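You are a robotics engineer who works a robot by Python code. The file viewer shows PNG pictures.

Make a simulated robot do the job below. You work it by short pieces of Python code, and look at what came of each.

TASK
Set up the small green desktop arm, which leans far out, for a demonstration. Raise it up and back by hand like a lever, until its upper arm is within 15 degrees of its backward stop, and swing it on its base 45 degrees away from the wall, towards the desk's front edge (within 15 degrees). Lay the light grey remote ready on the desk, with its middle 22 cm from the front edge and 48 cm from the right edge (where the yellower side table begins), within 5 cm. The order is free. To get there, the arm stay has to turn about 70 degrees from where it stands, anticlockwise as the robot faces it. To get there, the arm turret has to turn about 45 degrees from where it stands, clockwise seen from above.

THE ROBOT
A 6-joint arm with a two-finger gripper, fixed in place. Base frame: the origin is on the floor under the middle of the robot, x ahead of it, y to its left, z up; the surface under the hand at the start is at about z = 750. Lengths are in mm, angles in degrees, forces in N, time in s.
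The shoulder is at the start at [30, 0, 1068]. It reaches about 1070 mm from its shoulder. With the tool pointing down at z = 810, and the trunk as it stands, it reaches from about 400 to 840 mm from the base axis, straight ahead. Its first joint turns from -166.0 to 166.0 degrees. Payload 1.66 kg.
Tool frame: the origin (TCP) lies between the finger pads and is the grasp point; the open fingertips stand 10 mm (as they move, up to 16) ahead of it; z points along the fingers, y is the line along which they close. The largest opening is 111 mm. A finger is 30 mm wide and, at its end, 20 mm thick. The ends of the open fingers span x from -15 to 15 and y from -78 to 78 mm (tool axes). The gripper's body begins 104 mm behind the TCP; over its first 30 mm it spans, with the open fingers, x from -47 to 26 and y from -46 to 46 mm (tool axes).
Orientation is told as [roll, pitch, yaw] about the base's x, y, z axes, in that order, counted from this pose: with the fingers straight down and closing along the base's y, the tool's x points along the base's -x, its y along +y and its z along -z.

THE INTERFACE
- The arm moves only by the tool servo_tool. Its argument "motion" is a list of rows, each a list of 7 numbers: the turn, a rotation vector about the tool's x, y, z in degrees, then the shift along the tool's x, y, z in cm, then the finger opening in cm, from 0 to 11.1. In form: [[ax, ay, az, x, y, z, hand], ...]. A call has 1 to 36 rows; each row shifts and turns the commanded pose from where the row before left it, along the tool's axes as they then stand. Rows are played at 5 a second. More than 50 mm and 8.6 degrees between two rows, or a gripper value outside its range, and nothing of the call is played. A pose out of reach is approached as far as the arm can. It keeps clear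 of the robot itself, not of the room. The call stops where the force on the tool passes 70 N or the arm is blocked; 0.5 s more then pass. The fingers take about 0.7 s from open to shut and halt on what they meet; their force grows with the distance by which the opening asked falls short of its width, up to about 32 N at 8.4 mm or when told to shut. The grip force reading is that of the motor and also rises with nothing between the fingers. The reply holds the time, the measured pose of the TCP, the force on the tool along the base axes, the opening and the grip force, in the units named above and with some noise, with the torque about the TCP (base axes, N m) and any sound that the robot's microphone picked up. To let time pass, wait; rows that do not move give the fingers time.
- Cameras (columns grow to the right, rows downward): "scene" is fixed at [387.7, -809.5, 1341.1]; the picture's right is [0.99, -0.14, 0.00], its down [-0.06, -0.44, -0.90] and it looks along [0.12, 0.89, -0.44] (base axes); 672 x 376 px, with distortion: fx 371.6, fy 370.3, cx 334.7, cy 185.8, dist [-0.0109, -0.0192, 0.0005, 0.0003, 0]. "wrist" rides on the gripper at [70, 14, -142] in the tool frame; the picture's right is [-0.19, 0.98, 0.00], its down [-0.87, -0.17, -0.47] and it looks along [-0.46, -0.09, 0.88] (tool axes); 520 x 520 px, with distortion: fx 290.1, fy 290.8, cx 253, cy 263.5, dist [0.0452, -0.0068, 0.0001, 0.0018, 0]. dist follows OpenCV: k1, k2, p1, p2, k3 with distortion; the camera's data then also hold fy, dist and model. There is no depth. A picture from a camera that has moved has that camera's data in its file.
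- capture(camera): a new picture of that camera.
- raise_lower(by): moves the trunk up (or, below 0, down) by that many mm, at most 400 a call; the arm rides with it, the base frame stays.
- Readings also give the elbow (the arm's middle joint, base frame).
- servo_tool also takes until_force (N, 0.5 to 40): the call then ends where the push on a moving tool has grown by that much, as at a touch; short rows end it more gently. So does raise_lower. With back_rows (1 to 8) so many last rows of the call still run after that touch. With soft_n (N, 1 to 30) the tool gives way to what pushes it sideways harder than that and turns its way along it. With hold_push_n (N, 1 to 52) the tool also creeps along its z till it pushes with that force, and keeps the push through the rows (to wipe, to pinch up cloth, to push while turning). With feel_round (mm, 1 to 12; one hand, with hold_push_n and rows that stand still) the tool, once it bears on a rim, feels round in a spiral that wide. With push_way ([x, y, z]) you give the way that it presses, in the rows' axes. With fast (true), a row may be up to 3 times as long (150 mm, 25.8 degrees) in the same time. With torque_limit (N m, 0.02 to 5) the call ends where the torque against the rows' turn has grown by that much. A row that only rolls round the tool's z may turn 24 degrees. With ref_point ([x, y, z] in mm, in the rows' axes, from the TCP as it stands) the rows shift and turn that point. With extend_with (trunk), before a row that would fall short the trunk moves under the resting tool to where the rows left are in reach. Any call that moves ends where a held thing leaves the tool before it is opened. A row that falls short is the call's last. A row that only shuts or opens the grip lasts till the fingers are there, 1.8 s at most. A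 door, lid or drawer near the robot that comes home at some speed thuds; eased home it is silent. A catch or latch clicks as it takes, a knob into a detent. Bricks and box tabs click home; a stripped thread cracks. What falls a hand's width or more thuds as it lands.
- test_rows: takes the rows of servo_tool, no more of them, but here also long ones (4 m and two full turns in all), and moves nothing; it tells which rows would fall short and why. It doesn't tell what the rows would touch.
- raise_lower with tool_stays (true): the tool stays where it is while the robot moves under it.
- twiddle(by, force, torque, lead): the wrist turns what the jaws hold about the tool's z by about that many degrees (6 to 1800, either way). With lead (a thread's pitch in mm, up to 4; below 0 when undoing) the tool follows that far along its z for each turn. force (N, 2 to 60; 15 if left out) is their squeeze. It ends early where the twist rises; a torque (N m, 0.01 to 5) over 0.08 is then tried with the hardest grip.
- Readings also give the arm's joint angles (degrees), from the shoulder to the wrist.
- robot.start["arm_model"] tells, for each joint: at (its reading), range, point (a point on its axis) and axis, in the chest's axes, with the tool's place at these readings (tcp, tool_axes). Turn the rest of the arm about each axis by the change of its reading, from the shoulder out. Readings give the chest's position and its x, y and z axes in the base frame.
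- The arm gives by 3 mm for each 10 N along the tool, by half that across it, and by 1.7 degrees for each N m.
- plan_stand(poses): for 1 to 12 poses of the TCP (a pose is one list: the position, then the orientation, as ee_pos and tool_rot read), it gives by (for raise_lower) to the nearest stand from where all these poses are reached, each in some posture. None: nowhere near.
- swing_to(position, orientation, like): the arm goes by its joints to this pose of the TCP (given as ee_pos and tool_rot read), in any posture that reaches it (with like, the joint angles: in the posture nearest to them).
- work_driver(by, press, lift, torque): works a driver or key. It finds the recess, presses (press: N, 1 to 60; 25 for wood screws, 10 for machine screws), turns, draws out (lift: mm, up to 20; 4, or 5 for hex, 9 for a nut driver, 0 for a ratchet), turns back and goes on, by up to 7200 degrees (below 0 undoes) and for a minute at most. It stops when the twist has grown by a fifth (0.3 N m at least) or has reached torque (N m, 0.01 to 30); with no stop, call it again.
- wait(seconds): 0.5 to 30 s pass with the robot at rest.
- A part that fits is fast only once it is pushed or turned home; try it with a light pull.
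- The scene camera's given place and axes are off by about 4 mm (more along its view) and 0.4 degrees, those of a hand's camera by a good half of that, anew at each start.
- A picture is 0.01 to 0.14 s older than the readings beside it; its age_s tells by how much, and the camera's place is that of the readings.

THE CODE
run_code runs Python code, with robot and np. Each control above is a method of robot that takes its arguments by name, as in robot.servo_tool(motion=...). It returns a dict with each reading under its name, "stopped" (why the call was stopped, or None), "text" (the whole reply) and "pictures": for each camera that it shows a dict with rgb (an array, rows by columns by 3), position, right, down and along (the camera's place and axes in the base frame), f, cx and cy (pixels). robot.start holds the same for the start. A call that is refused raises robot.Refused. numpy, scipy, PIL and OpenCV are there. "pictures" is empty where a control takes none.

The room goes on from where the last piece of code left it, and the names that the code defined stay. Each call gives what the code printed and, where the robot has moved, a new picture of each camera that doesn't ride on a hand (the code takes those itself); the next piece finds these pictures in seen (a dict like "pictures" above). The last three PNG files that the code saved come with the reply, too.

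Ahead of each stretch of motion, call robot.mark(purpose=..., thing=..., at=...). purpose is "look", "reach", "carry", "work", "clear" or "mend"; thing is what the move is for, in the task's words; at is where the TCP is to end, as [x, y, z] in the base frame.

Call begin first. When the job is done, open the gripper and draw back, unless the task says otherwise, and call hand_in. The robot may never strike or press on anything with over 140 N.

Request:
begin()

```text
The code runs in /workdir/runs/start0.
t: 0.0
ee_pos: [360.1, -35.1, 1155.9]
tool_rot: [0.1, 0.1, 0.1]
wrist_force: [0.8, 0.4, -0.1]
moment: [0.0, 0.03, -0.01]
grip_width: 110.5
grasp_force: 0.1
joint angles: [6.0, -17.6, 0.0, 93.2, 0.0, 90.0, -6.0]
elbow: [-82.3, 12.4, 1426.2]
trunk travel left (down, up): [-66.0, 524.0]
chest position: [1.6, -0.2, 1068.0]
chest axes: [[1.0, -0.0002, 0.0], [0.0002, 1.0, 0.0], [0.0, 0.0, 1.0]]
at 0 s; pictures: scene
```

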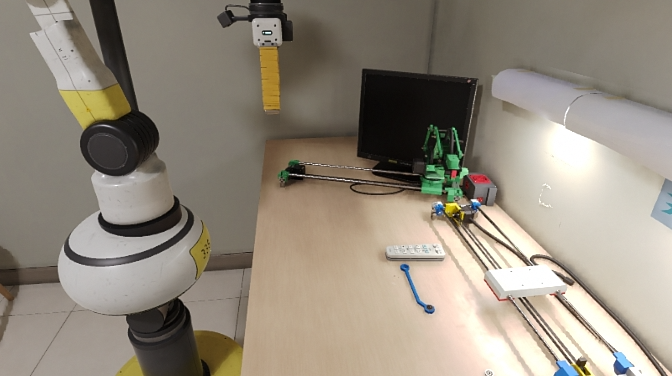

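```python
from PIL import Image
import cv2
print(robot.start.keys())
print(robot.start['arm_model'])
s=robot.capture(camera='scene'); w=robot.capture(camera='wrist')
print(s['text']); print(w['text'])
S=s['pictures']['scene']; W=w['pictures']['wrist']
for k,v in S.items():
    if k!='rgb': print(k,v)
for k,v in W.items():
    if k!='rgb': print(k,v)
Image.fromarray(S['rgb']).resize((1344*1,752*1),Image.LANCZOS).save('s.png')
Image.fromarray(W['rgb']).resize((1040,1040),Image.LANCZOS).save('w.png')
Image.fromarray(S['rgb'][105:235,380:520]).resize((1120,1040),Image.BICUBIC).save('s2.png')
```

```text
dict_keys(['stopped', 'text', 't', 'ee_pos', 'tool_rot', 'wrist_force', 'moment', 'grip_width', 'grasp_force', 'joint angles', 'elbow', 'trunk travel left (down, up)', 'chest position', 'chest axes', 'pictures', 'arm_model'])
{'at': [5.97, -17.64, 0.0, 93.22, 0.01, 89.98, -5.96], 'range': [[-164.0, 164.0], [-52.0, 84.0], [0.0, 0.0], [28.0, 167.0], [-164.0, 164.0], [-115.0, 115.0], [-172.0, 172.0]], 'point': [[30.0, 0.0, -167.5], [30.0, 0.0, 0.0], [-3.8, 3.5, 107.0], [-82.8, 11.8, 356.8], [260.4, -24.1, 337.4], [359.8, -34.5, 337.4], [359.9, -34.5, 272.4]], 'axis': [[0.0, 0.0, -1.0], [0.0, 0.0, 0.0], [0.0, 0.0, 0.0], [0.0, 0.0, 0.0], [0.9946, -0.1039, 0.0], [0.1039, 0.9946, 0.0001], [0.0003, 0.0001, -1.0]], 'slides': [False, False, False, False, False, False, False], 'tcp': [359.9, -34.5, 87.5], 'tool_axes': [[-1.0, 0.0001, -0.0003], [0.0001, 1.0, 0.0001], [0.0003, 0.0001, -1.0]]}
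taken
taken
position [ 387.7 -809.5 1341.1]
right [ 0.9906 -0.1366  0.    ]
down [-0.0605 -0.4391 -0.8964]
along [ 0.1224  0.888  -0.4433]
f 371.6
cx 334.7
cy 185.8
fy 370.3
dist [-0.0109 -0.0192  0.0005  0.0003  0.    ]
model radial
age_s 0.041
position [ 289.2  -21.6 1297.8]
right [1.906e-01 9.816e-01 7.000e-04]
down [ 0.866  -0.1685  0.4709]
along [ 0.4624 -0.0891 -0.8822]
f 290.1
cx 253.0
cy 263.5
fy 290.8
dist [ 0.0452 -0.0068  0.0001  0.0018  0.    ]
model radial
age_s 0.018
at 0 s; pictures: s.png, w.png, s2.png
```

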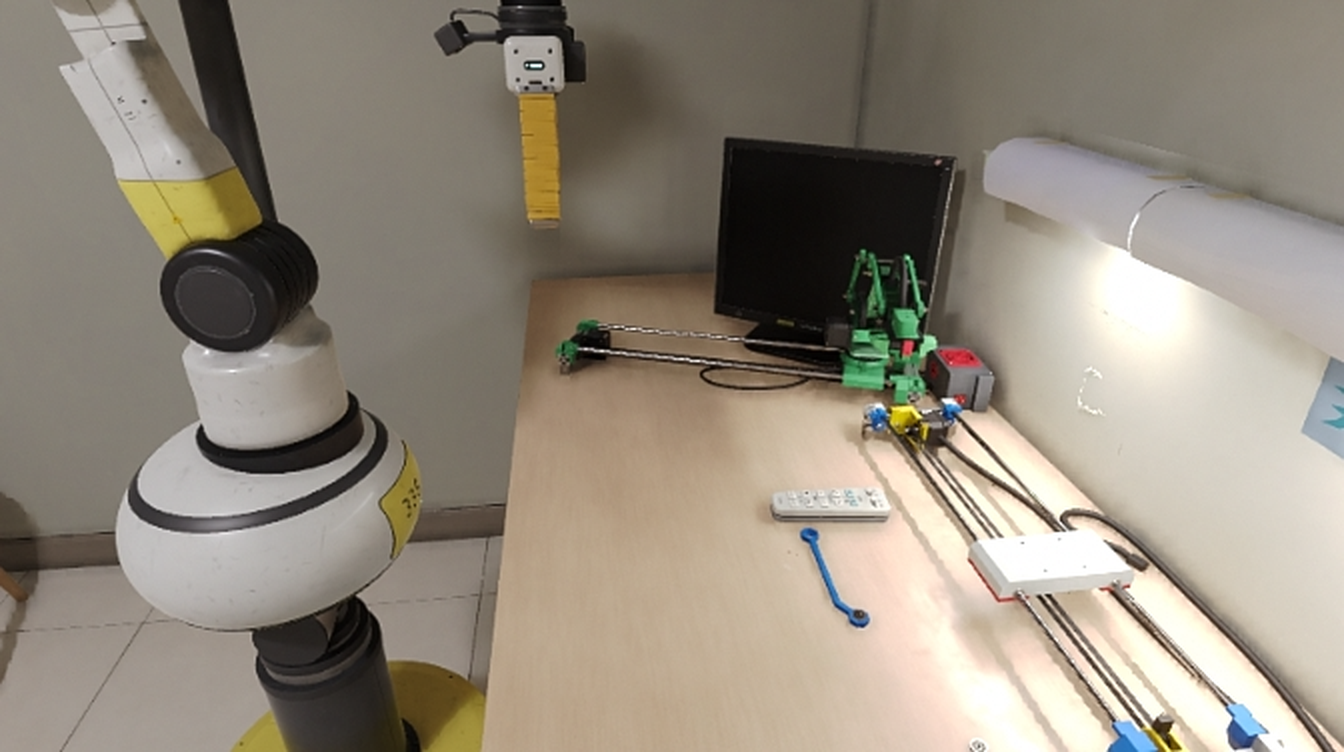

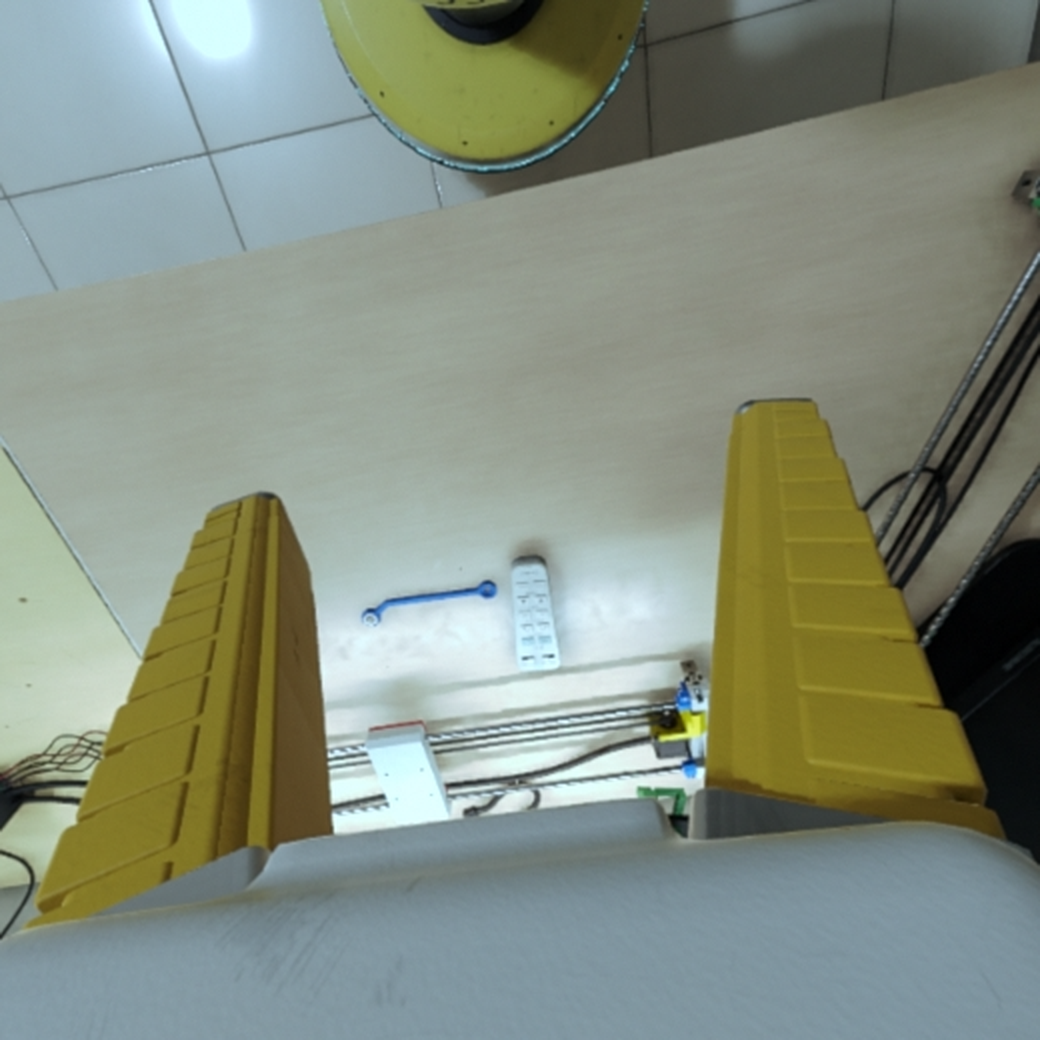

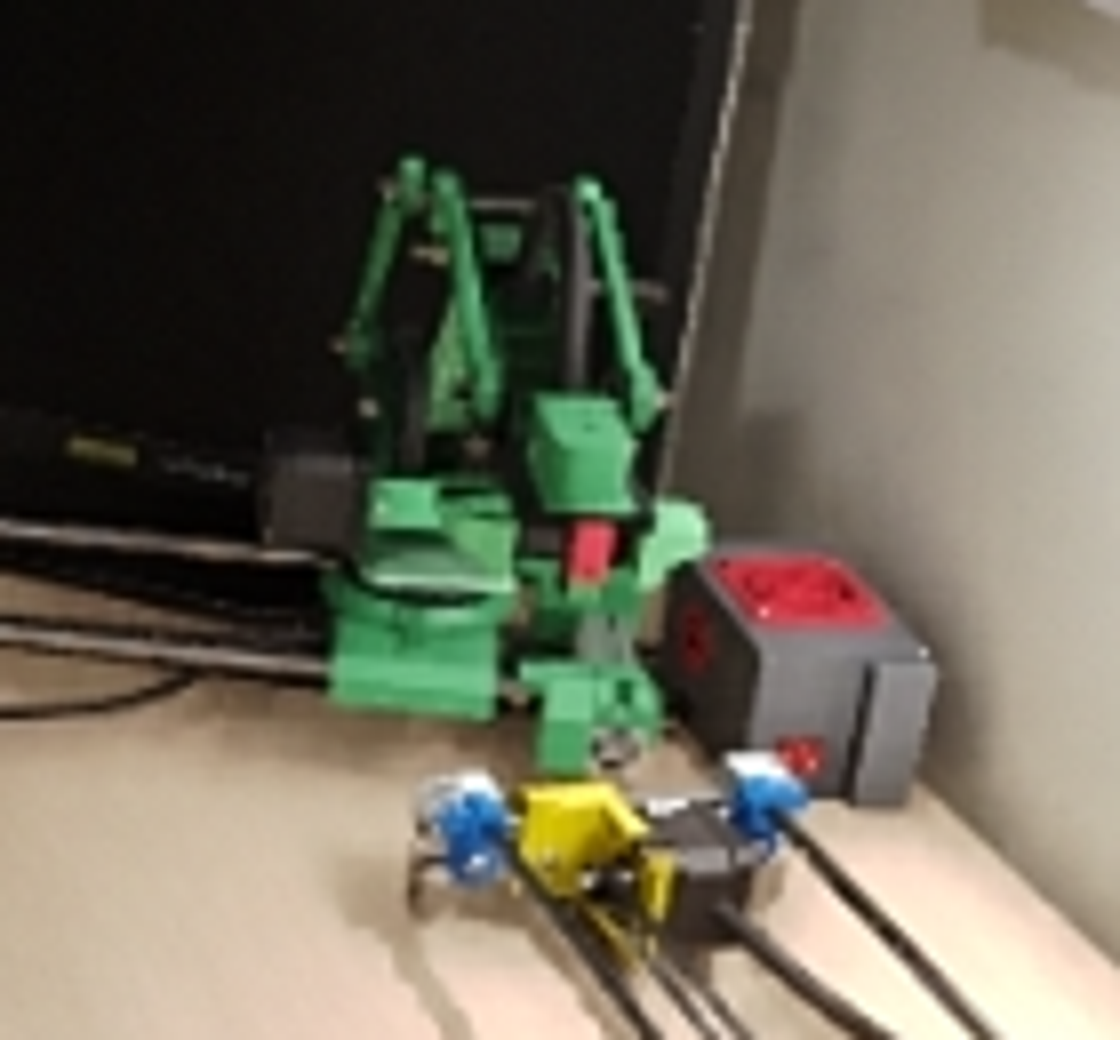

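```python
from scipy.spatial.transform import Rotation as Rot, Slerp
def Kof(P): return np.array([[P['f'],0,P['cx']],[0,P['fy'],P['cy']],[0,0,1.]])
def Rof(P): return np.array([P['right'],P['down'],P['along']],float).T
def ray(P,u,v):
    p=cv2.undistortPoints(np.array([[[u,v]]],float),Kof(P),np.array(P['dist'],float))[0,0]
    d=Rof(P)@np.array([p[0],p[1],1.]); return np.array(P['position'],float),d/np.linalg.norm(d)
def onz(P,u,v,z=750):
    o,d=ray(P,u,v); return o+d*(z-o[2])/d[2]
def proj(P,X):
    X=np.atleast_2d(np.array(X,float)); Xc=(X-np.array(P['position']))@Rof(P)
    p,_=cv2.projectPoints(Xc,np.zeros(3),np.zeros(3),Kof(P),np.array(P['dist'],float)); return p[:,0]
def tri(*obs):
    A=np.zeros((3,3));b=np.zeros(3);rs=[]
    for P,u,v in obs:
        o,d=ray(P,u,v);M=np.eye(3)-np.outer(d,d);A+=M;b+=M@o;rs.append((o,M))
    X=np.linalg.solve(A,b); return X.round(1),[round(float(np.linalg.norm(M@(X-o))),1) for o,M in rs]
np.set_printoptions(suppress=True,precision=1)
S0,W0=S,W
h=lambda a:(a[0]/2-.25,a[1]/2-.25)
print('front edge W',[onz(W,*h(p)) for p in [(0,302),(245,251),(650,157),(1030,64)]])
print('front edge S',[onz(S,*h(p)) for p in [(532,282),(506,505),(484,750)]])
print('seam',[onz(W,*h(p)) for p in [(2,440),(70,545),(140,657)]])
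print('remote',tri((W,*h((535,612))),(S,*h((830,499)))))
print('rem ends',tri((W,*h((528,558))),(S,*h((772,500)))),tri((W,*h((540,668))),(S,*h((887,499)))))
print('blue',tri((W,*h((488,589))),(S,*h((809,535)))),tri((W,*h((371,618))),(S,*h((859,616)))))
print('far corner',onz(S,*h((532,282))), 'wall', onz(S,*h((1000,410))),onz(S,*h((1300,700))))
print('rail',onz(S,*h((565,373))),onz(S,*h((905,405))))
print('monitor',onz(S,*h((745,348))))
def crop(P,box,name,sc=6,grid=20,pts=None,gam=1.0):
    x0,y0,x1,y1=box
    a=P['rgb'][y0:y1,x0:x1]
    if gam!=1: a=(255*(a/255.)**gam).astype(np.uint8)
    im=np.array(Image.fromarray(a).resize(((x1-x0)*sc,(y1-y0)*sc),Image.BICUBIC))
    for x in range((x0//grid+1)*grid,x1,grid):
        X=int((x-x0+.5)*sc); cv2.line(im,(X,0),(X,10),(255,0,255),1); cv2.putText(im,str(x),(X-12,22),0,.4,(255,0,255),1)
    for y in range((y0//grid+1)*grid,y1,grid):
        Y=int((y-y0+.5)*sc); cv2.line(im,(0,Y),(10,Y),(255,0,255),1); cv2.putText(im,str(y),(12,Y+4),0,.4,(255,0,255),1)
    if pts is not None:
        for i,p in enumerate(proj(P,pts)):
            c=(int((p[0]-x0+.5)*sc),int((p[1]-y0+.5)*sc)); cv2.circle(im,c,3,(255,0,0),-1); cv2.putText(im,str(i),(c[0]+4,c[1]-4),0,.45,(255,60,0),1)
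    Image.fromarray(im).save(name)
def avg(cam,n=8):
    ps=[robot.capture(camera=cam)['pictures'][cam] for i in range(n)]
    P=dict(ps[-1]); P['rgb']=np.mean([p['rgb'].astype(float) for p in ps],0).round().astype(np.uint8)
    for k in ['position','right','down','along']: P[k]=np.mean([p[k] for p in ps],0)
    return P
S0=avg('scene');W0=avg('wrist')
crop(S0,(400,110,510,215),'s2.png',10,10,gam=.6)
```

```text
front edge W [array([ 276.2, -465.3,  750. ]), array([ 275.5, -243.3,  750. ]), array([274. ,  96.5, 750. ]), array([275.3, 367.4, 750. ])]
front edge S [array([291.8, 900.9, 750. ]), array([282.9,  11.5, 750. ]), array([ 284.4, -353.1,  750. ])]
seam [array([ 389.2, -537.9,  750. ]), array([ 508.1, -538. ,  750. ]), array([ 664.1, -539.5,  750. ])]
remote (array([690.6, -63.7, 766.6]), [9.3, 9.3])
rem ends (array([615.6, -58.8, 770.3]), [8.3, 8.3]) (array([767.3, -71.9, 767.1]), [5.5, 5.5])
blue (array([ 652.4, -111.7,  754.4]), [4.7, 4.7]) (array([ 663.7, -252. ,  756.7]), [4.3, 4.3])
far corner [291.8 900.9 750. ] wall [1064.8  162.8  750. ] [1053.3 -414.1  750. ]
rail [364.4 396.6 750. ] [917.9 200.2 750. ]
monitor [708.1 458.7 750. ]
at 0 s; pictures: s2.png
```

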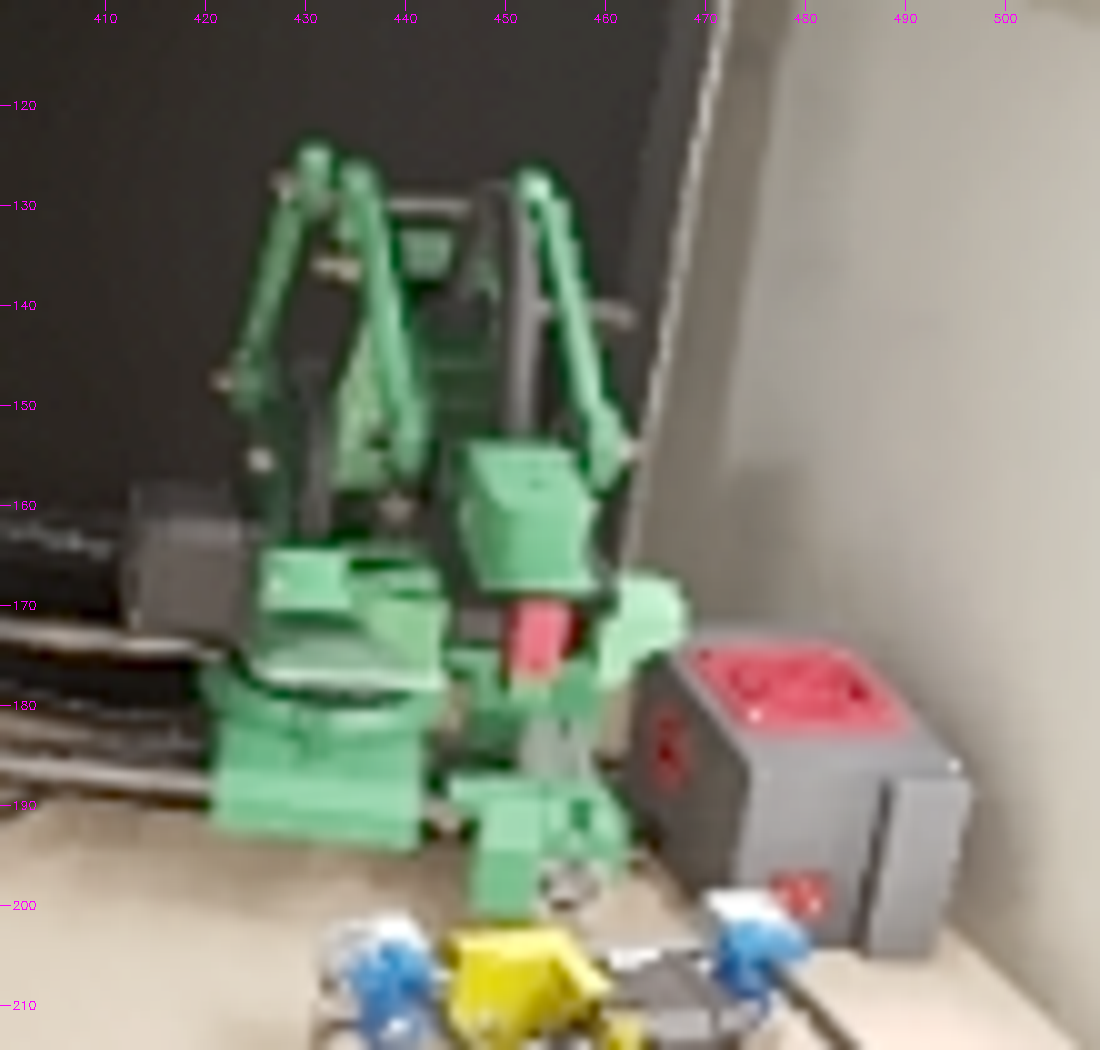

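```python
crop(W0,(170,260,310,350),'w.png',8,10)
crop(S0,(375,230,455,320),'s2.png',10,10)
R0=np.diag([-1.,1,-1])
def Rt(rpy): return Rot.from_euler('xyz',rpy,degrees=True).as_matrix()@R0
def rpy(R): return Rot.from_matrix(R@R0.T).as_euler('xyz',degrees=True)
last=robot.start
def rows_through(wps,start=None,step=40,ang=7.0,ease=True):
    # wps: list of (pos,R,grip_mm); straight segments
    if start is None: start=(np.array(last['ee_pos'],float),Rt(last['tool_rot']),gcmd)
    p,R,g=start; poses=[]
    for (p1,R1,g1) in wps:
        p1=np.array(p1,float); rv=Rot.from_matrix(R.T@R1).as_rotvec()
        n=max(1,int(np.ceil(max(np.linalg.norm(p1-p)/step,np.degrees(np.linalg.norm(rv))/ang))))
        for i in range(1,n+1):
            t=i/n; poses.append((p+(p1-p)*t,R@Rot.from_rotvec(rv*t).as_matrix(),g+(g1-g)*t))
        p,R,g=p1,R1,g1
    return rows_of(poses,start)
def rows_of(poses,start=None):
    if start is None: start=(np.array(last['ee_pos'],float),Rt(last['tool_rot']),gcmd)
    p,R,_=start; rows=[]
    for p1,R1,g in poses:
        rows.append([*np.degrees(Rot.from_matrix(R.T@R1).as_rotvec()),*(R.T@(np.array(p1)-p)/10),min(11.1,g/10)]); p,R=np.array(p1,float),R1
    return [[float(x) for x in r] for r in rows]
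gcmd=111.
def play(rows,**k):
    global last,gcmd
    last=robot.servo_tool(motion=rows,**k); gcmd=rows[-1][6]*10; print(last['text']); return last
print(robot.test_rows(motion=rows_through([([685,-68,900],Rt([0,0,-5]),75),([685,-68,765],Rt([0,0,-5]),75),([500,-58,790],Rt([0,0,-5]),75)]))['text'])
```

```text
every row is in reach
at 0 s; pictures: scene, w.png, s2.png
```

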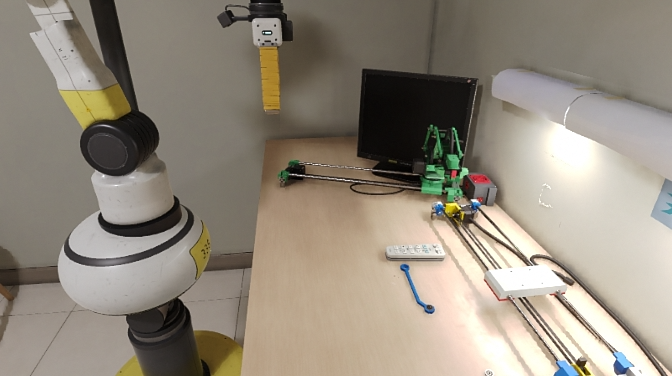

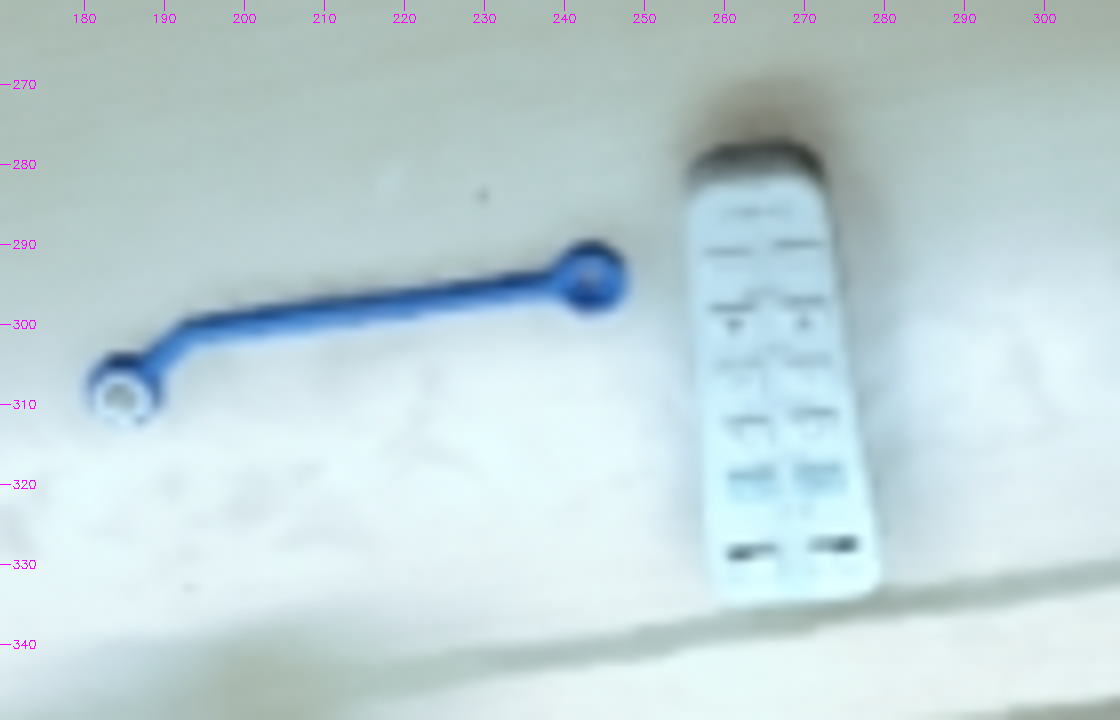

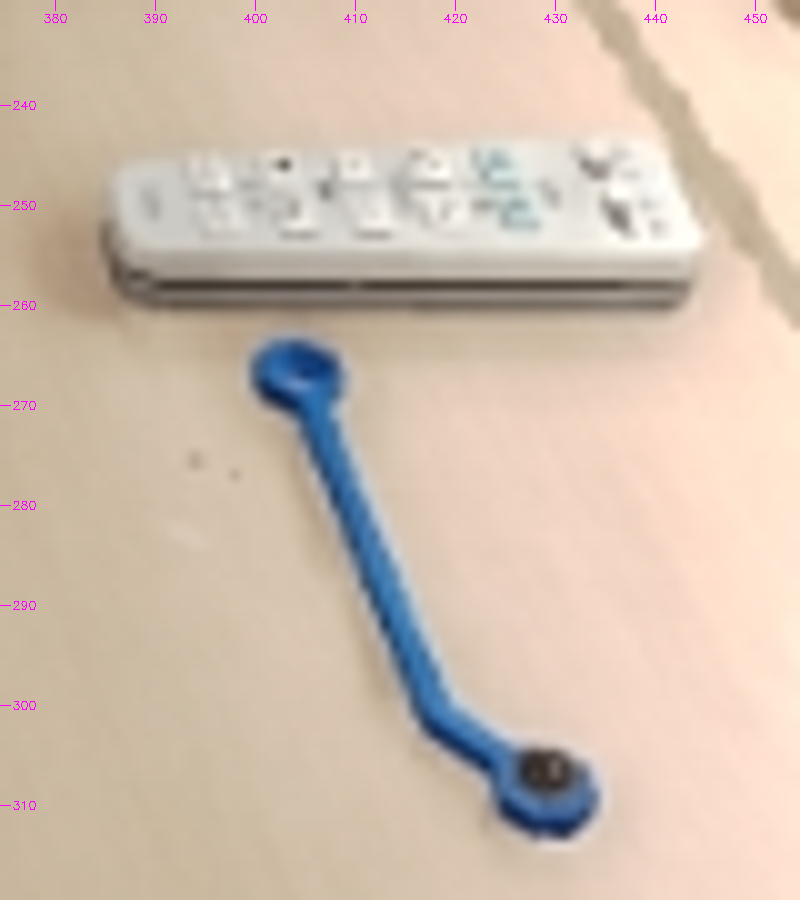

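```python
for p in [(256,284),(273,282),(258.5,335),(279.5,333)]: print(onz(W0,*p,772))
for p in [(385.5,245.5),(387,255.5),(440.5,243),(445,254)]: print(onz(S0,*p,772))
robot.mark(purpose='reach',thing='light grey remote',at=[688,-66,767])
play(rows_through([([660,-64,900],Rt([0,0,-4]),76),([686,-66,850],Rt([0,0,-4]),72)]))
W1=avg('wrist',4); S1=avg('scene',4)
crop(W1,(0,0,520,520),'w.png',2,40)
```

```text
[614.6 -77.9 772. ]
[616.6 -41.5 772. ]
[754.4 -98.4 772. ]
[757.7 -48.9 772. ]
[627.9 -36.4 772. ]
[620.6 -78.6 772. ]
[774.4 -45.4 772. ]
[767.  -92.7 772. ]
t: 3.0
ee_pos: [687.0, -64.7, 851.2]
tool_rot: [-0.1, -0.1, -4.3]
wrist_force: [0.3, 0.9, 0.2]
moment: [0.02, 0.03, -0.02]
grip_width: 72.5
grasp_force: 1.1
joint angles: [5.7, 49.5, 0.0, 127.5, -0.1, 89.8, -1.4]
elbow: [314.1, -30.1, 1312.2]
joints allow a turn about the tool's z of: [170.0, -170.0]
trunk travel left (down, up): [-66.0, 524.0]
chest position: [1.8, -0.2, 1068.0]
chest axes: [[1.0, 0.0, -0.0002], [0.0, 1.0, 0.0], [0.0002, 0.0, 1.0]]
at 3 s; pictures: scene, w.png
```

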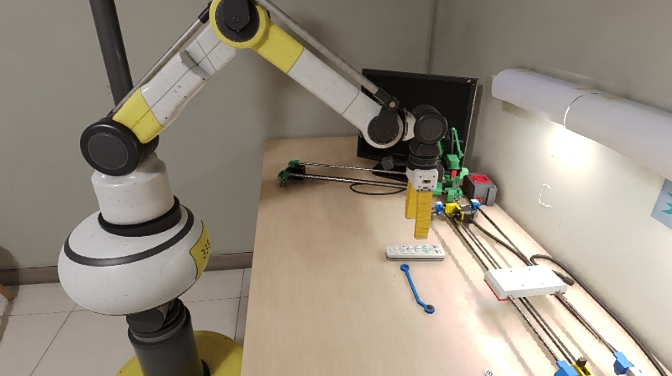

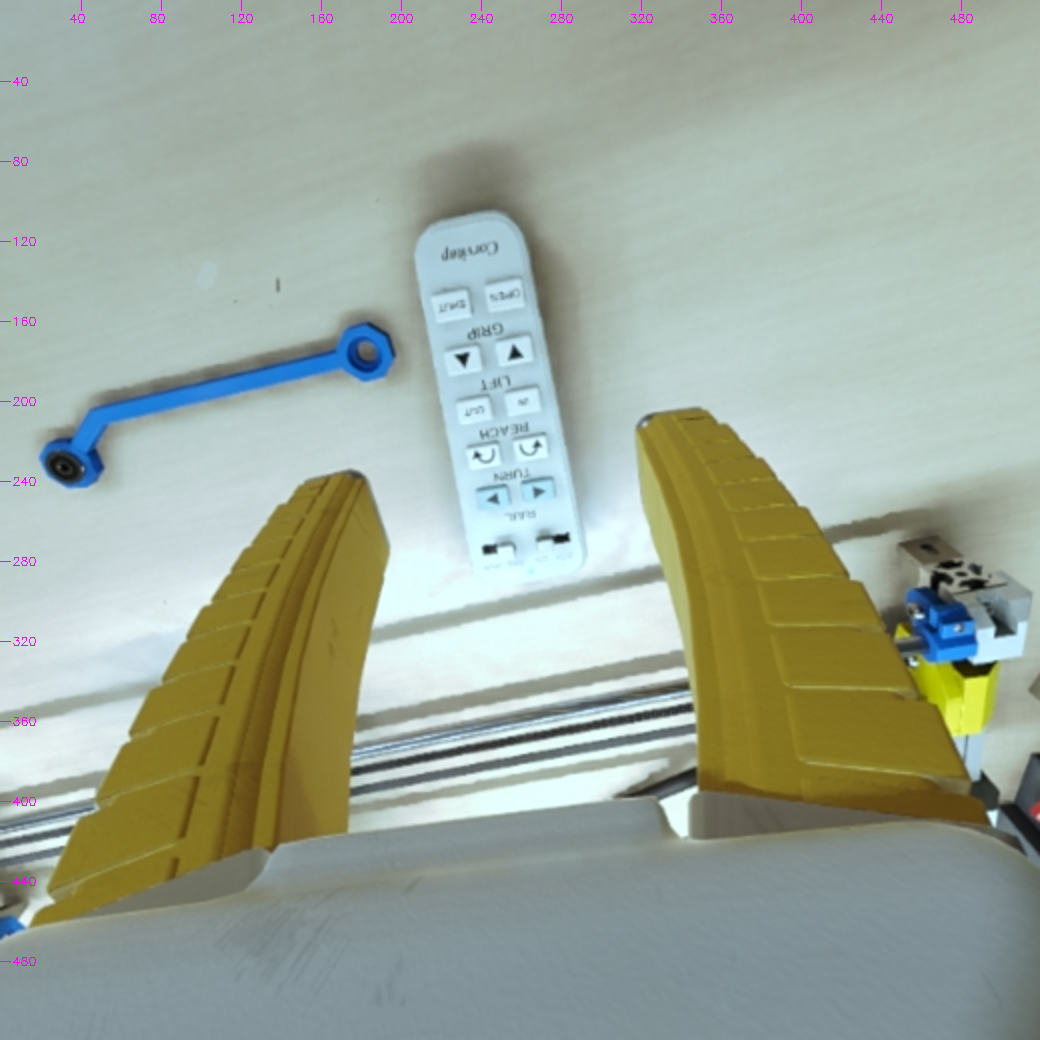

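```python
print(tri((W0,243.3,294),(W1,184,175)), tri((W0,184.7,309),(W1,32,232)))
print('btn',tri((W0,261.3,300),(W1,231,179)), tri((W0,270,299.8),(W1,257,176)),tri((W0,275.2,327.3),(W1,280,268)),tri((W0,261.8,328.7),(W1,244.5,274)))
print('mark',tri((W0,229.7,283.8),(W1,138.5,142)))
for z in (770,774):
  print(z,[onz(W1,*p,z) for p in [(207,130),(262,122),(235,277),(292,272),(231,107.5),(264,289)]])
print(onz(W1,184,189,755),onz(W1,197,176,755))
```

```text
(array([ 650.4, -114.1,  747.8]), [0.3, 0.3]) (array([ 660.4, -254.2,  755.9]), [1.0, 1.0])
btn (array([659.4, -75. , 769.3]), [0.6, 0.6]) (array([662.5, -55.8, 769.2]), [0.3, 0.3]) (array([749. , -57. , 760.2]), [0.1, 0.1]) (array([744.4, -88.9, 763.8]), [0.6, 0.6])
mark (array([ 618.4, -138.6,  747.3]), [0.6, 0.6])
770 [array([623.6, -81.7, 770. ]), array([628.8, -43.7, 770. ]), array([741.9, -97.4, 770. ]), array([750.1, -47.3, 770. ]), array([615. , -61.6, 770. ]), array([761. , -75.5, 770. ])]
774 [array([623.4, -81. , 774. ]), array([628.6, -43.8, 774. ]), array([739.6, -96.5, 774. ]), array([747.7, -47.3, 774. ]), array([615.1, -61.3, 774. ]), array([758.4, -75. , 774. ])]
[ 659.8 -116.6  755. ] [ 652.9 -102.8  755. ]
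at 3 s; pictures: none, as the robot has not moved
```

```python
Rg=Rt([0,0,-5.5])
play(rows_through([([690,-68.5,795],Rg,68)],step=30)+rows_through([([690,-68.5,768],Rg,68)],start=(np.array([690,-68.5,795.]),Rg,68),step=14))
play([[0,0,0,0,0,0,3.4]])
W2=avg('wrist',2)
crop(W2,(0,0,520,520),'w.png',2,40)
```

```text
t: 4.2
ee_pos: [690.1, -69.0, 765.7]
tool_rot: [-0.1, -0.2, -5.2]
wrist_force: [-0.2, -0.2, 0.9]
moment: [-0.02, -0.01, 0.01]
grip_width: 68.0
grasp_force: 1.4
joint angles: [6.0, 58.8, 0.0, 135.5, -0.1, 89.8, -0.8]
elbow: [347.6, -34.4, 1263.0]
joints allow a turn about the tool's z of: [170.0, -170.0]
trunk travel left (down, up): [-66.0, 524.0]
chest position: [1.4, -0.2, 1068.0]
chest axes: [[1.0, 0.0, 0.0002], [0.0, 1.0, 0.0], [-0.0002, 0.0, 1.0]]
t: 5.2
ee_pos: [690.5, -69.9, 767.8]
tool_rot: [-0.1, -0.2, -5.3]
wrist_force: [-0.6, 0.2, 3.0]
mean force: [0.46, 0.1, 1.72]
moment: [0.01, 0.04, 0.02]
grip_width: 43.2
grasp_force: 28.4
joint angles: [6.0, 58.7, 0.0, 135.4, -0.1, 89.8, -0.7]
elbow: [349.7, -33.5, 1265.7]
joints allow a turn about the tool's z of: [170.0, -170.0]
trunk travel left (down, up): [-66.0, 524.0]
chest position: [1.4, -0.1, 1068.0]
chest axes: [[1.0, 0.0, 0.0002], [0.0, 1.0, -0.0001], [-0.0002, 0.0001, 1.0]]
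at 5 s; pictures: scene, w.png
```

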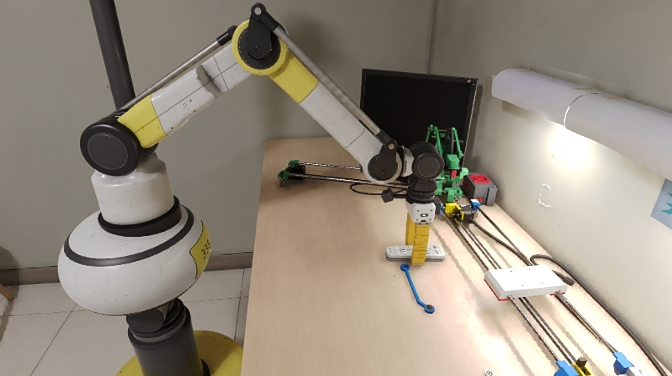

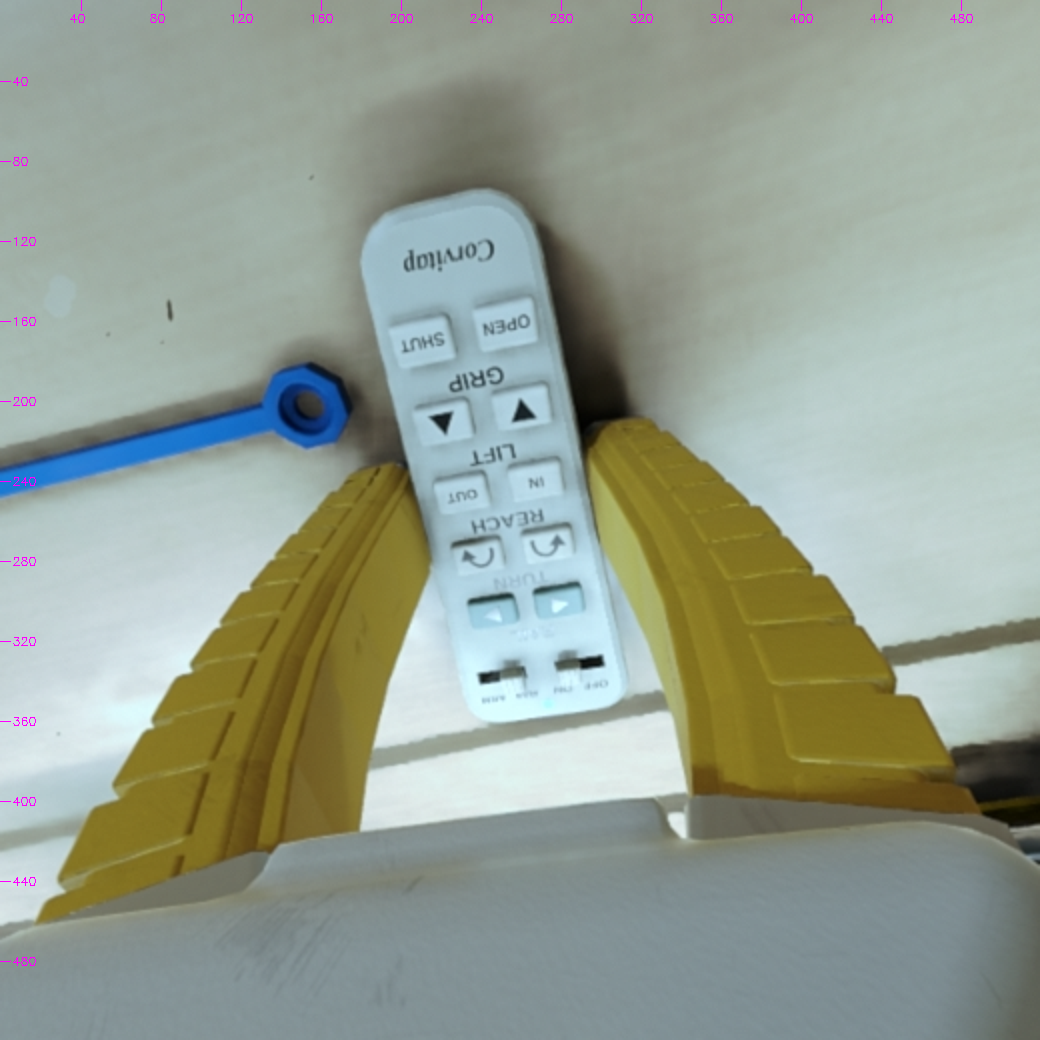

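```python
robot.mark(purpose='carry',thing='light grey remote',at=[499,-58,768])
Rg=Rt(last['tool_rot'])
pts=[[690,-69.5,778],[686,-69,795],[668,-68,808],[632,-66,813],[592,-63,813],[552,-61,811],[520,-59,803],[503,-58,790],[499,-58,777]]
play(rows_of([(np.array(p,float),Rg,34) for p in pts]))
play(rows_through([([499,-58,766.5],Rg,34)],step=4),until_force=4)
```

```text
t: 7.5
ee_pos: [496.3, -57.7, 776.4]
tool_rot: [-0.1, -0.2, -5.3]
wrist_force: [-0.2, -0.3, -2.0]
moment: [-0.04, -0.02, 0.03]
grip_width: 42.5
grasp_force: 33.5
joint angles: [7.0, 41.3, 0.0, 159.2, -0.1, 89.9, -1.8]
elbow: [273.3, -31.1, 1349.1]
joints allow a turn about the tool's z of: [170.0, -170.0]
trunk travel left (down, up): [-66.0, 524.0]
chest position: [1.5, -0.2, 1068.0]
chest axes: [[1.0, 0.0, 0.0001], [0.0, 1.0, 0.0], [-0.0001, 0.0, 1.0]]
t: 8.9
ee_pos: [500.0, -58.4, 767.7]
tool_rot: [-0.2, -0.1, -5.3]
wrist_force: [0.1, -0.3, 0.4]
moment: [0.0, 0.01, 0.01]
grip_width: 42.5
grasp_force: 33.2
joint angles: [7.0, 43.0, 0.0, 160.0, -0.2, 89.9, -1.8]
elbow: [283.2, -32.7, 1339.4]
joints allow a turn about the tool's z of: [170.0, -170.0]
trunk travel left (down, up): [-66.0, 524.0]
chest position: [1.6, -0.2, 1068.0]
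chest axes: [[1.0, 0.0, 0.0], [0.0, 1.0, 0.0], [0.0, 0.0, 1.0]]
stopped in row 3: the force on the tool changed by as much as was asked; the commanded pose now lies on the row's line, as far along as the tool got
at 9 s; pictures: scene
```

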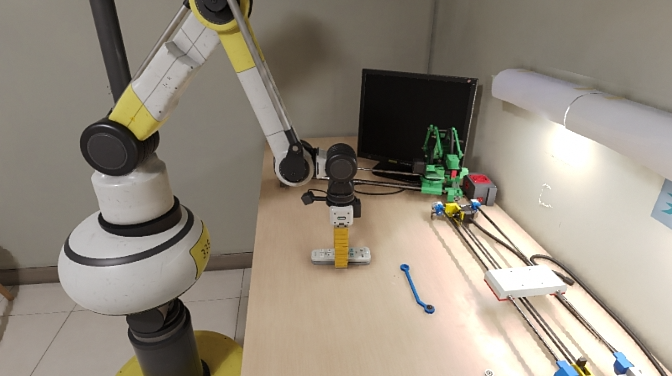

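```python
robot.mark(purpose='clear',thing='light grey remote',at=[503,-55,840])
Rg=Rt(last['tool_rot'])
Rv=Rt([0,-35,10])
p0=np.array(last['ee_pos'])
r1=[[0,0,0,0,0,0,6.6]]+rows_through([([500,-58,795],Rg,70),([505,-54,835],Rg,78)],start=(p0,Rg,66),step=42)
r2=rows_through([([610,110,1000],Rv,111)],start=(np.array([505,-54,835.]),Rg,78),step=38)
print(robot.test_rows(motion=r1+r2)['text'])
play(r1)
robot.mark(purpose='reach',thing='green desktop arm',at=[610,110,1000])
play(r2)
W3=avg('wrist',6); S3=avg('scene',6)
def up(P,name,box=(0,0,520,520),sc=2,grid=40,pts=None,gam=1.0):
    # picture turned by 180 degrees, with true pixel labels
    x0,y0,x1,y1=box
    a=P['rgb'][y0:y1,x0:x1]
    if gam!=1: a=(255*(a/255.)**gam).astype(np.uint8)
    im=np.ascontiguousarray(np.array(Image.fromarray(a).resize(((x1-x0)*sc,(y1-y0)*sc),Image.BICUBIC))[::-1,::-1])
    fx=lambda x:int((x1-x-.5)*sc); fy=lambda y:int((y1-y-.5)*sc)
    for x in range((x0//grid+1)*grid,x1,grid):
        cv2.line(im,(fx(x),0),(fx(x),10),(255,0,255),1); cv2.putText(im,str(x),(fx(x)-12,22),0,.4,(255,0,255),1)
    for y in range((y0//grid+1)*grid,y1,grid):
        cv2.line(im,(0,fy(y)),(10,fy(y)),(255,0,255),1); cv2.putText(im,str(y),(12,fy(y)+4),0,.4,(255,0,255),1)
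    if pts is not None:
        for i,p in enumerate(proj(P,pts)):
            c=(fx(p[0]),fy(p[1])); cv2.circle(im,c,3,(255,0,0),-1); cv2.putText(im,str(i),(c[0]+4,c[1]-4),0,.45,(255,60,0),1)
    Image.fromarray(im).save(name)
    return lambda X,Y:(P,x1-.5-X/sc,y1-.5-Y/sc)
up(W3,'w.png')
```

```text
every row is in reach
t: 10.4
ee_pos: [504.0, -56.3, 835.2]
tool_rot: [-0.2, 0.0, -5.2]
wrist_force: [0.9, -0.4, 0.5]
moment: [0.0, -0.01, -0.01]
grip_width: 77.9
grasp_force: 1.3
joint angles: [6.6, 32.6, 0.0, 149.5, -0.2, 90.0, -1.4]
elbow: [231.4, -21.8, 1381.5]
joints allow a turn about the tool's z of: [170.0, -170.0]
trunk travel left (down, up): [-66.0, 524.0]
chest position: [1.9, -0.3, 1068.0]
chest axes: [[1.0, 0.0, -0.0003], [0.0, 1.0, 0.0001], [0.0003, -0.0001, 1.0]]
t: 12.4
ee_pos: [609.5, 107.6, 999.4]
tool_rot: [0.2, -34.9, 9.9]
wrist_force: [0.3, -0.3, 0.0]
moment: [-0.01, -0.02, 0.04]
grip_width: 110.8
grasp_force: 0.0
joint angles: [-10.7, 13.3, 0.0, 131.3, -0.4, 55.1, 1.0]
elbow: [113.8, 18.1, 1434.7]
joints allow a turn about the tool's z of: [170.0, -170.0]
trunk travel left (down, up): [-66.0, 524.0]
chest position: [1.7, -0.2, 1068.0]
chest axes: [[1.0, 0.0, -0.0001], [0.0, 1.0, 0.0], [0.0001, 0.0, 1.0]]
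at 12 s; pictures: scene, w.png
```

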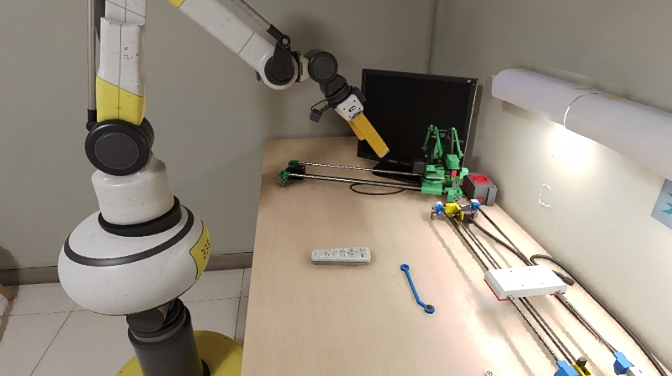

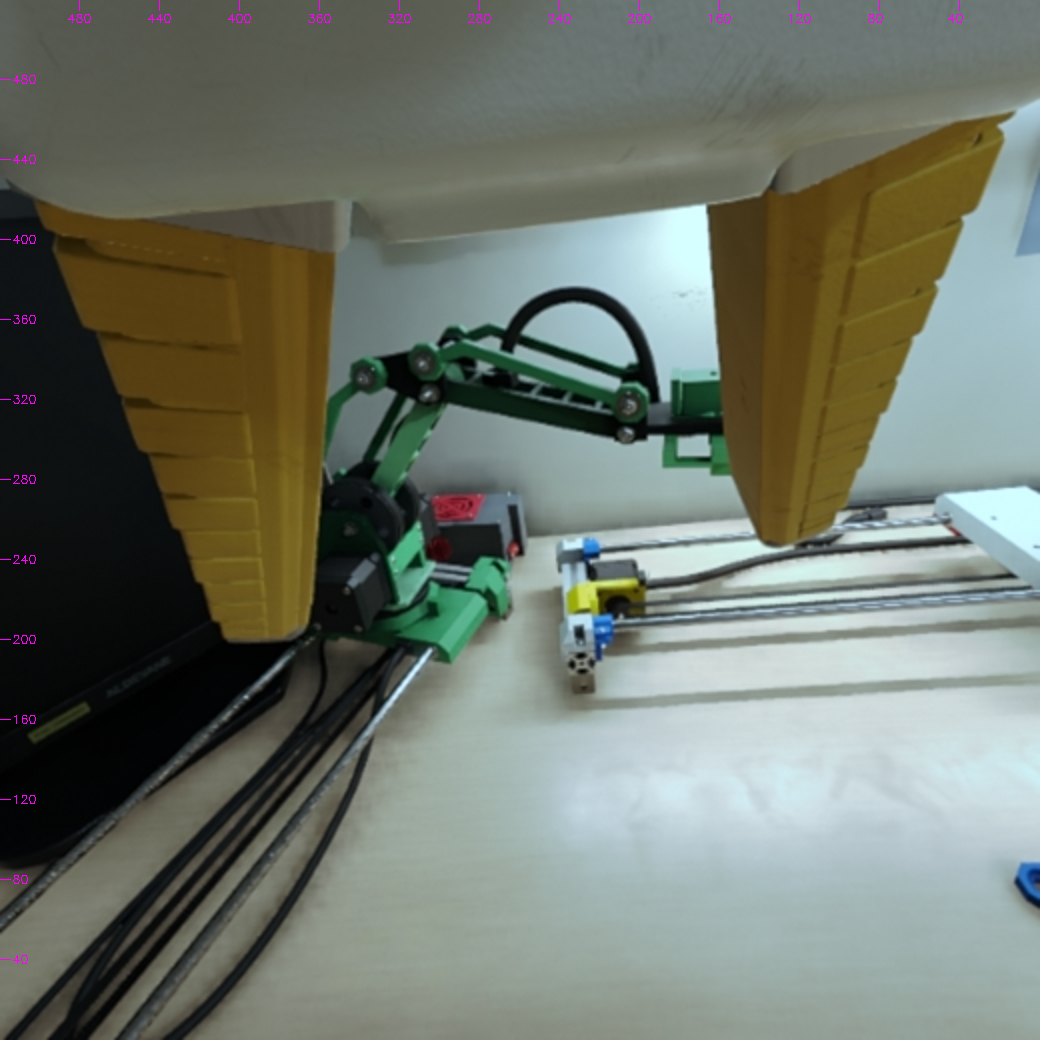

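```python
f3=up(W3,'w.png',(150,180,380,390),5,10,gam=.65)
crop(S3,(400,110,510,215),'s2.png',10,10,gam=.6)
```

```text
at 12 s; pictures: w.png, s2.png
```

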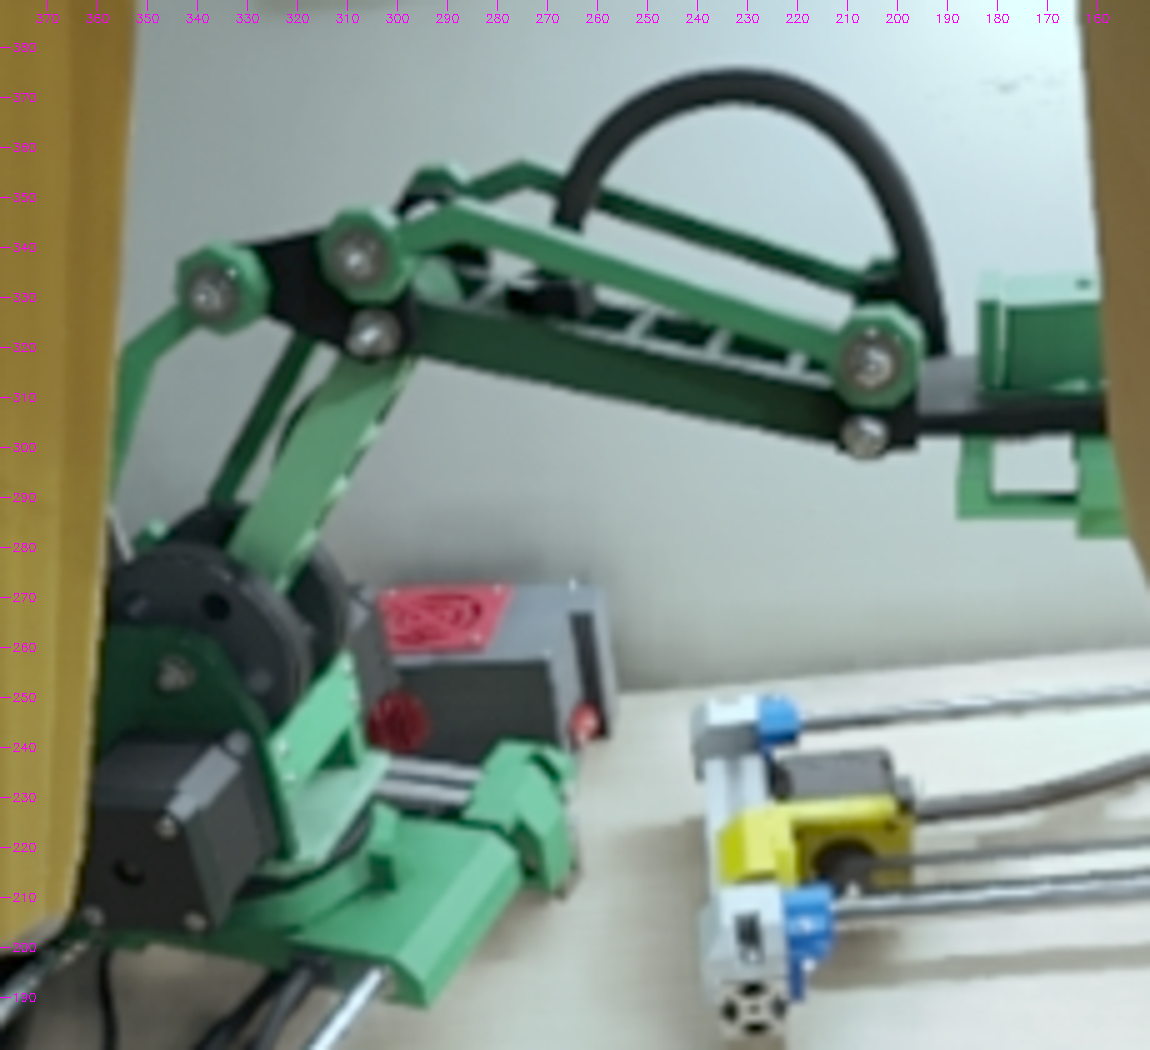

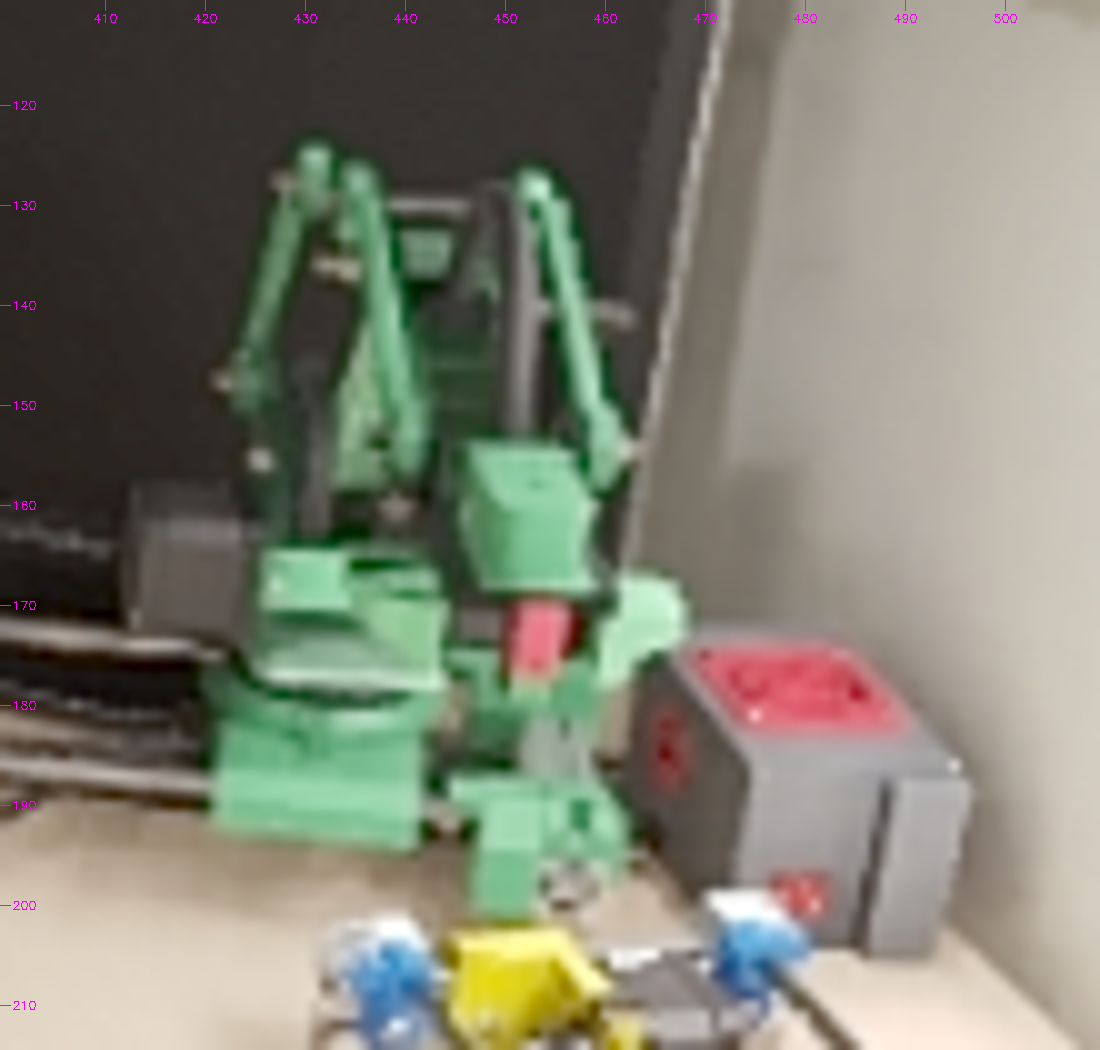

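```python
for n,a,b in [('sh',(172,677),(425.3,155.3)),('el',(368,339),(431.3,136)),('wr',(866,438),(438.5,160)),('rear',(206,294),(427.2,127.6)),('top',(355,260),(433,129)),('wtop',(870,365),(439,153)),
              ('fartop',(435,172),(452.8,127)),('hole',(1084,284),(453.2,157.7)),('carr corner',(428,1005),(421,192.5)),('carr corner2',(520,880),(441.5,194.5)),('motor',(168,826),(413,162)),('box',(574,585),(495,186)),('boxbtn',(588,720),(479,199)),('prof',(756,1010),(431.5,208))]:
    print(n,tri(f3(*a),(S3,*b)))
```

```text
sh (array([826.8, 254.1, 894.8]), [5.4, 5.4])
el (array([807.1, 175.9, 988.3]), [3.9, 3.9])
wr (array([785.9,  61.9, 959.8]), [4.5, 4.5])
rear (array([ 806.4,  211.2, 1002.8]), [3.9, 3.9])
top (array([ 810. ,  176.2, 1007.7]), [5.4, 5.4])
wtop (array([784.2,  61. , 978.8]), [5.9, 5.9])
fartop (array([ 863.5,  162.9, 1016.1]), [5.0, 5.0])
hole (array([800.6,  10.1, 985.9]), [4.8, 4.8])
carr corner (array([800.8, 195.1, 792.3]), [5.5, 5.5])
carr corner2 (array([860.4, 173.3, 791.1]), [6.3, 6.3])
motor (array([784. , 247.4, 875.4]), [6.9, 6.9])
box (array([1031. ,  161. ,  815.5]), [6.0, 6.0])
boxbtn (array([982.7, 157.5, 775.5]), [4.8, 4.8])
prof (array([797.5,  99.4, 787.5]), [8.2, 8.2])
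at 12 s; pictures: none, as the robot has not moved
```

```python
def onx(P,u,v,x):
    o,d=ray(P,u,v); return o+d*(x-o[0])/d[0]
for x in (950,980,1010,1060): print('lamp',onx(S3,492,85,x),onx(S3,515,69,x),onx(S3,564,125,x))
for z in (790,810,830): print('mon',onz(S3,357.5,157,z),onz(S3,420,166,z))
Rh=Rt([0,0,78])
print(robot.test_rows(motion=rows_through([([720,30,1070],Rt([0,-15,50]),90),([805,20,1040],Rh,75),([805,20,975],Rh,75)]))['text'])
print(robot.plan_stand(poses=[[805,20,1040,0,0,78],[810,20,970,0,0,78],[658,117,970,0,0,33],[780,195,1000,0,0,33]])['text'])
up(W3,'w.png',(130,260,280,390),7,10,gam=.5)
crop(W0,(300,370,360,430),'w0.png',12,10,gam=.8)
```

```text
lamp [ 950.   144.6 1142.1] [ 950.    54.8 1198.3] [ 950.  -151.3 1119.6]
lamp [ 980.   195.5 1131.5] [ 980.   101.  1190.7] [ 980.  -116.2 1107.7]
lamp [1010.   246.4 1120.8] [1010.   147.1 1183.1] [1010.   -81.1 1095.9]
lamp [1060.   331.2 1103.1] [1060.   223.9 1170.4] [1060.   -22.6 1076.2]
mon [664.9 538.5 790. ] [880.  417.5 790. ]
mon [654.8 489.6 810. ] [862.1 372.9 810. ]
mon [644.8 440.7 830. ] [844.3 328.4 830. ]
every row is in reach
by: None
at 12 s; pictures: scene, w.png, w0.png
```

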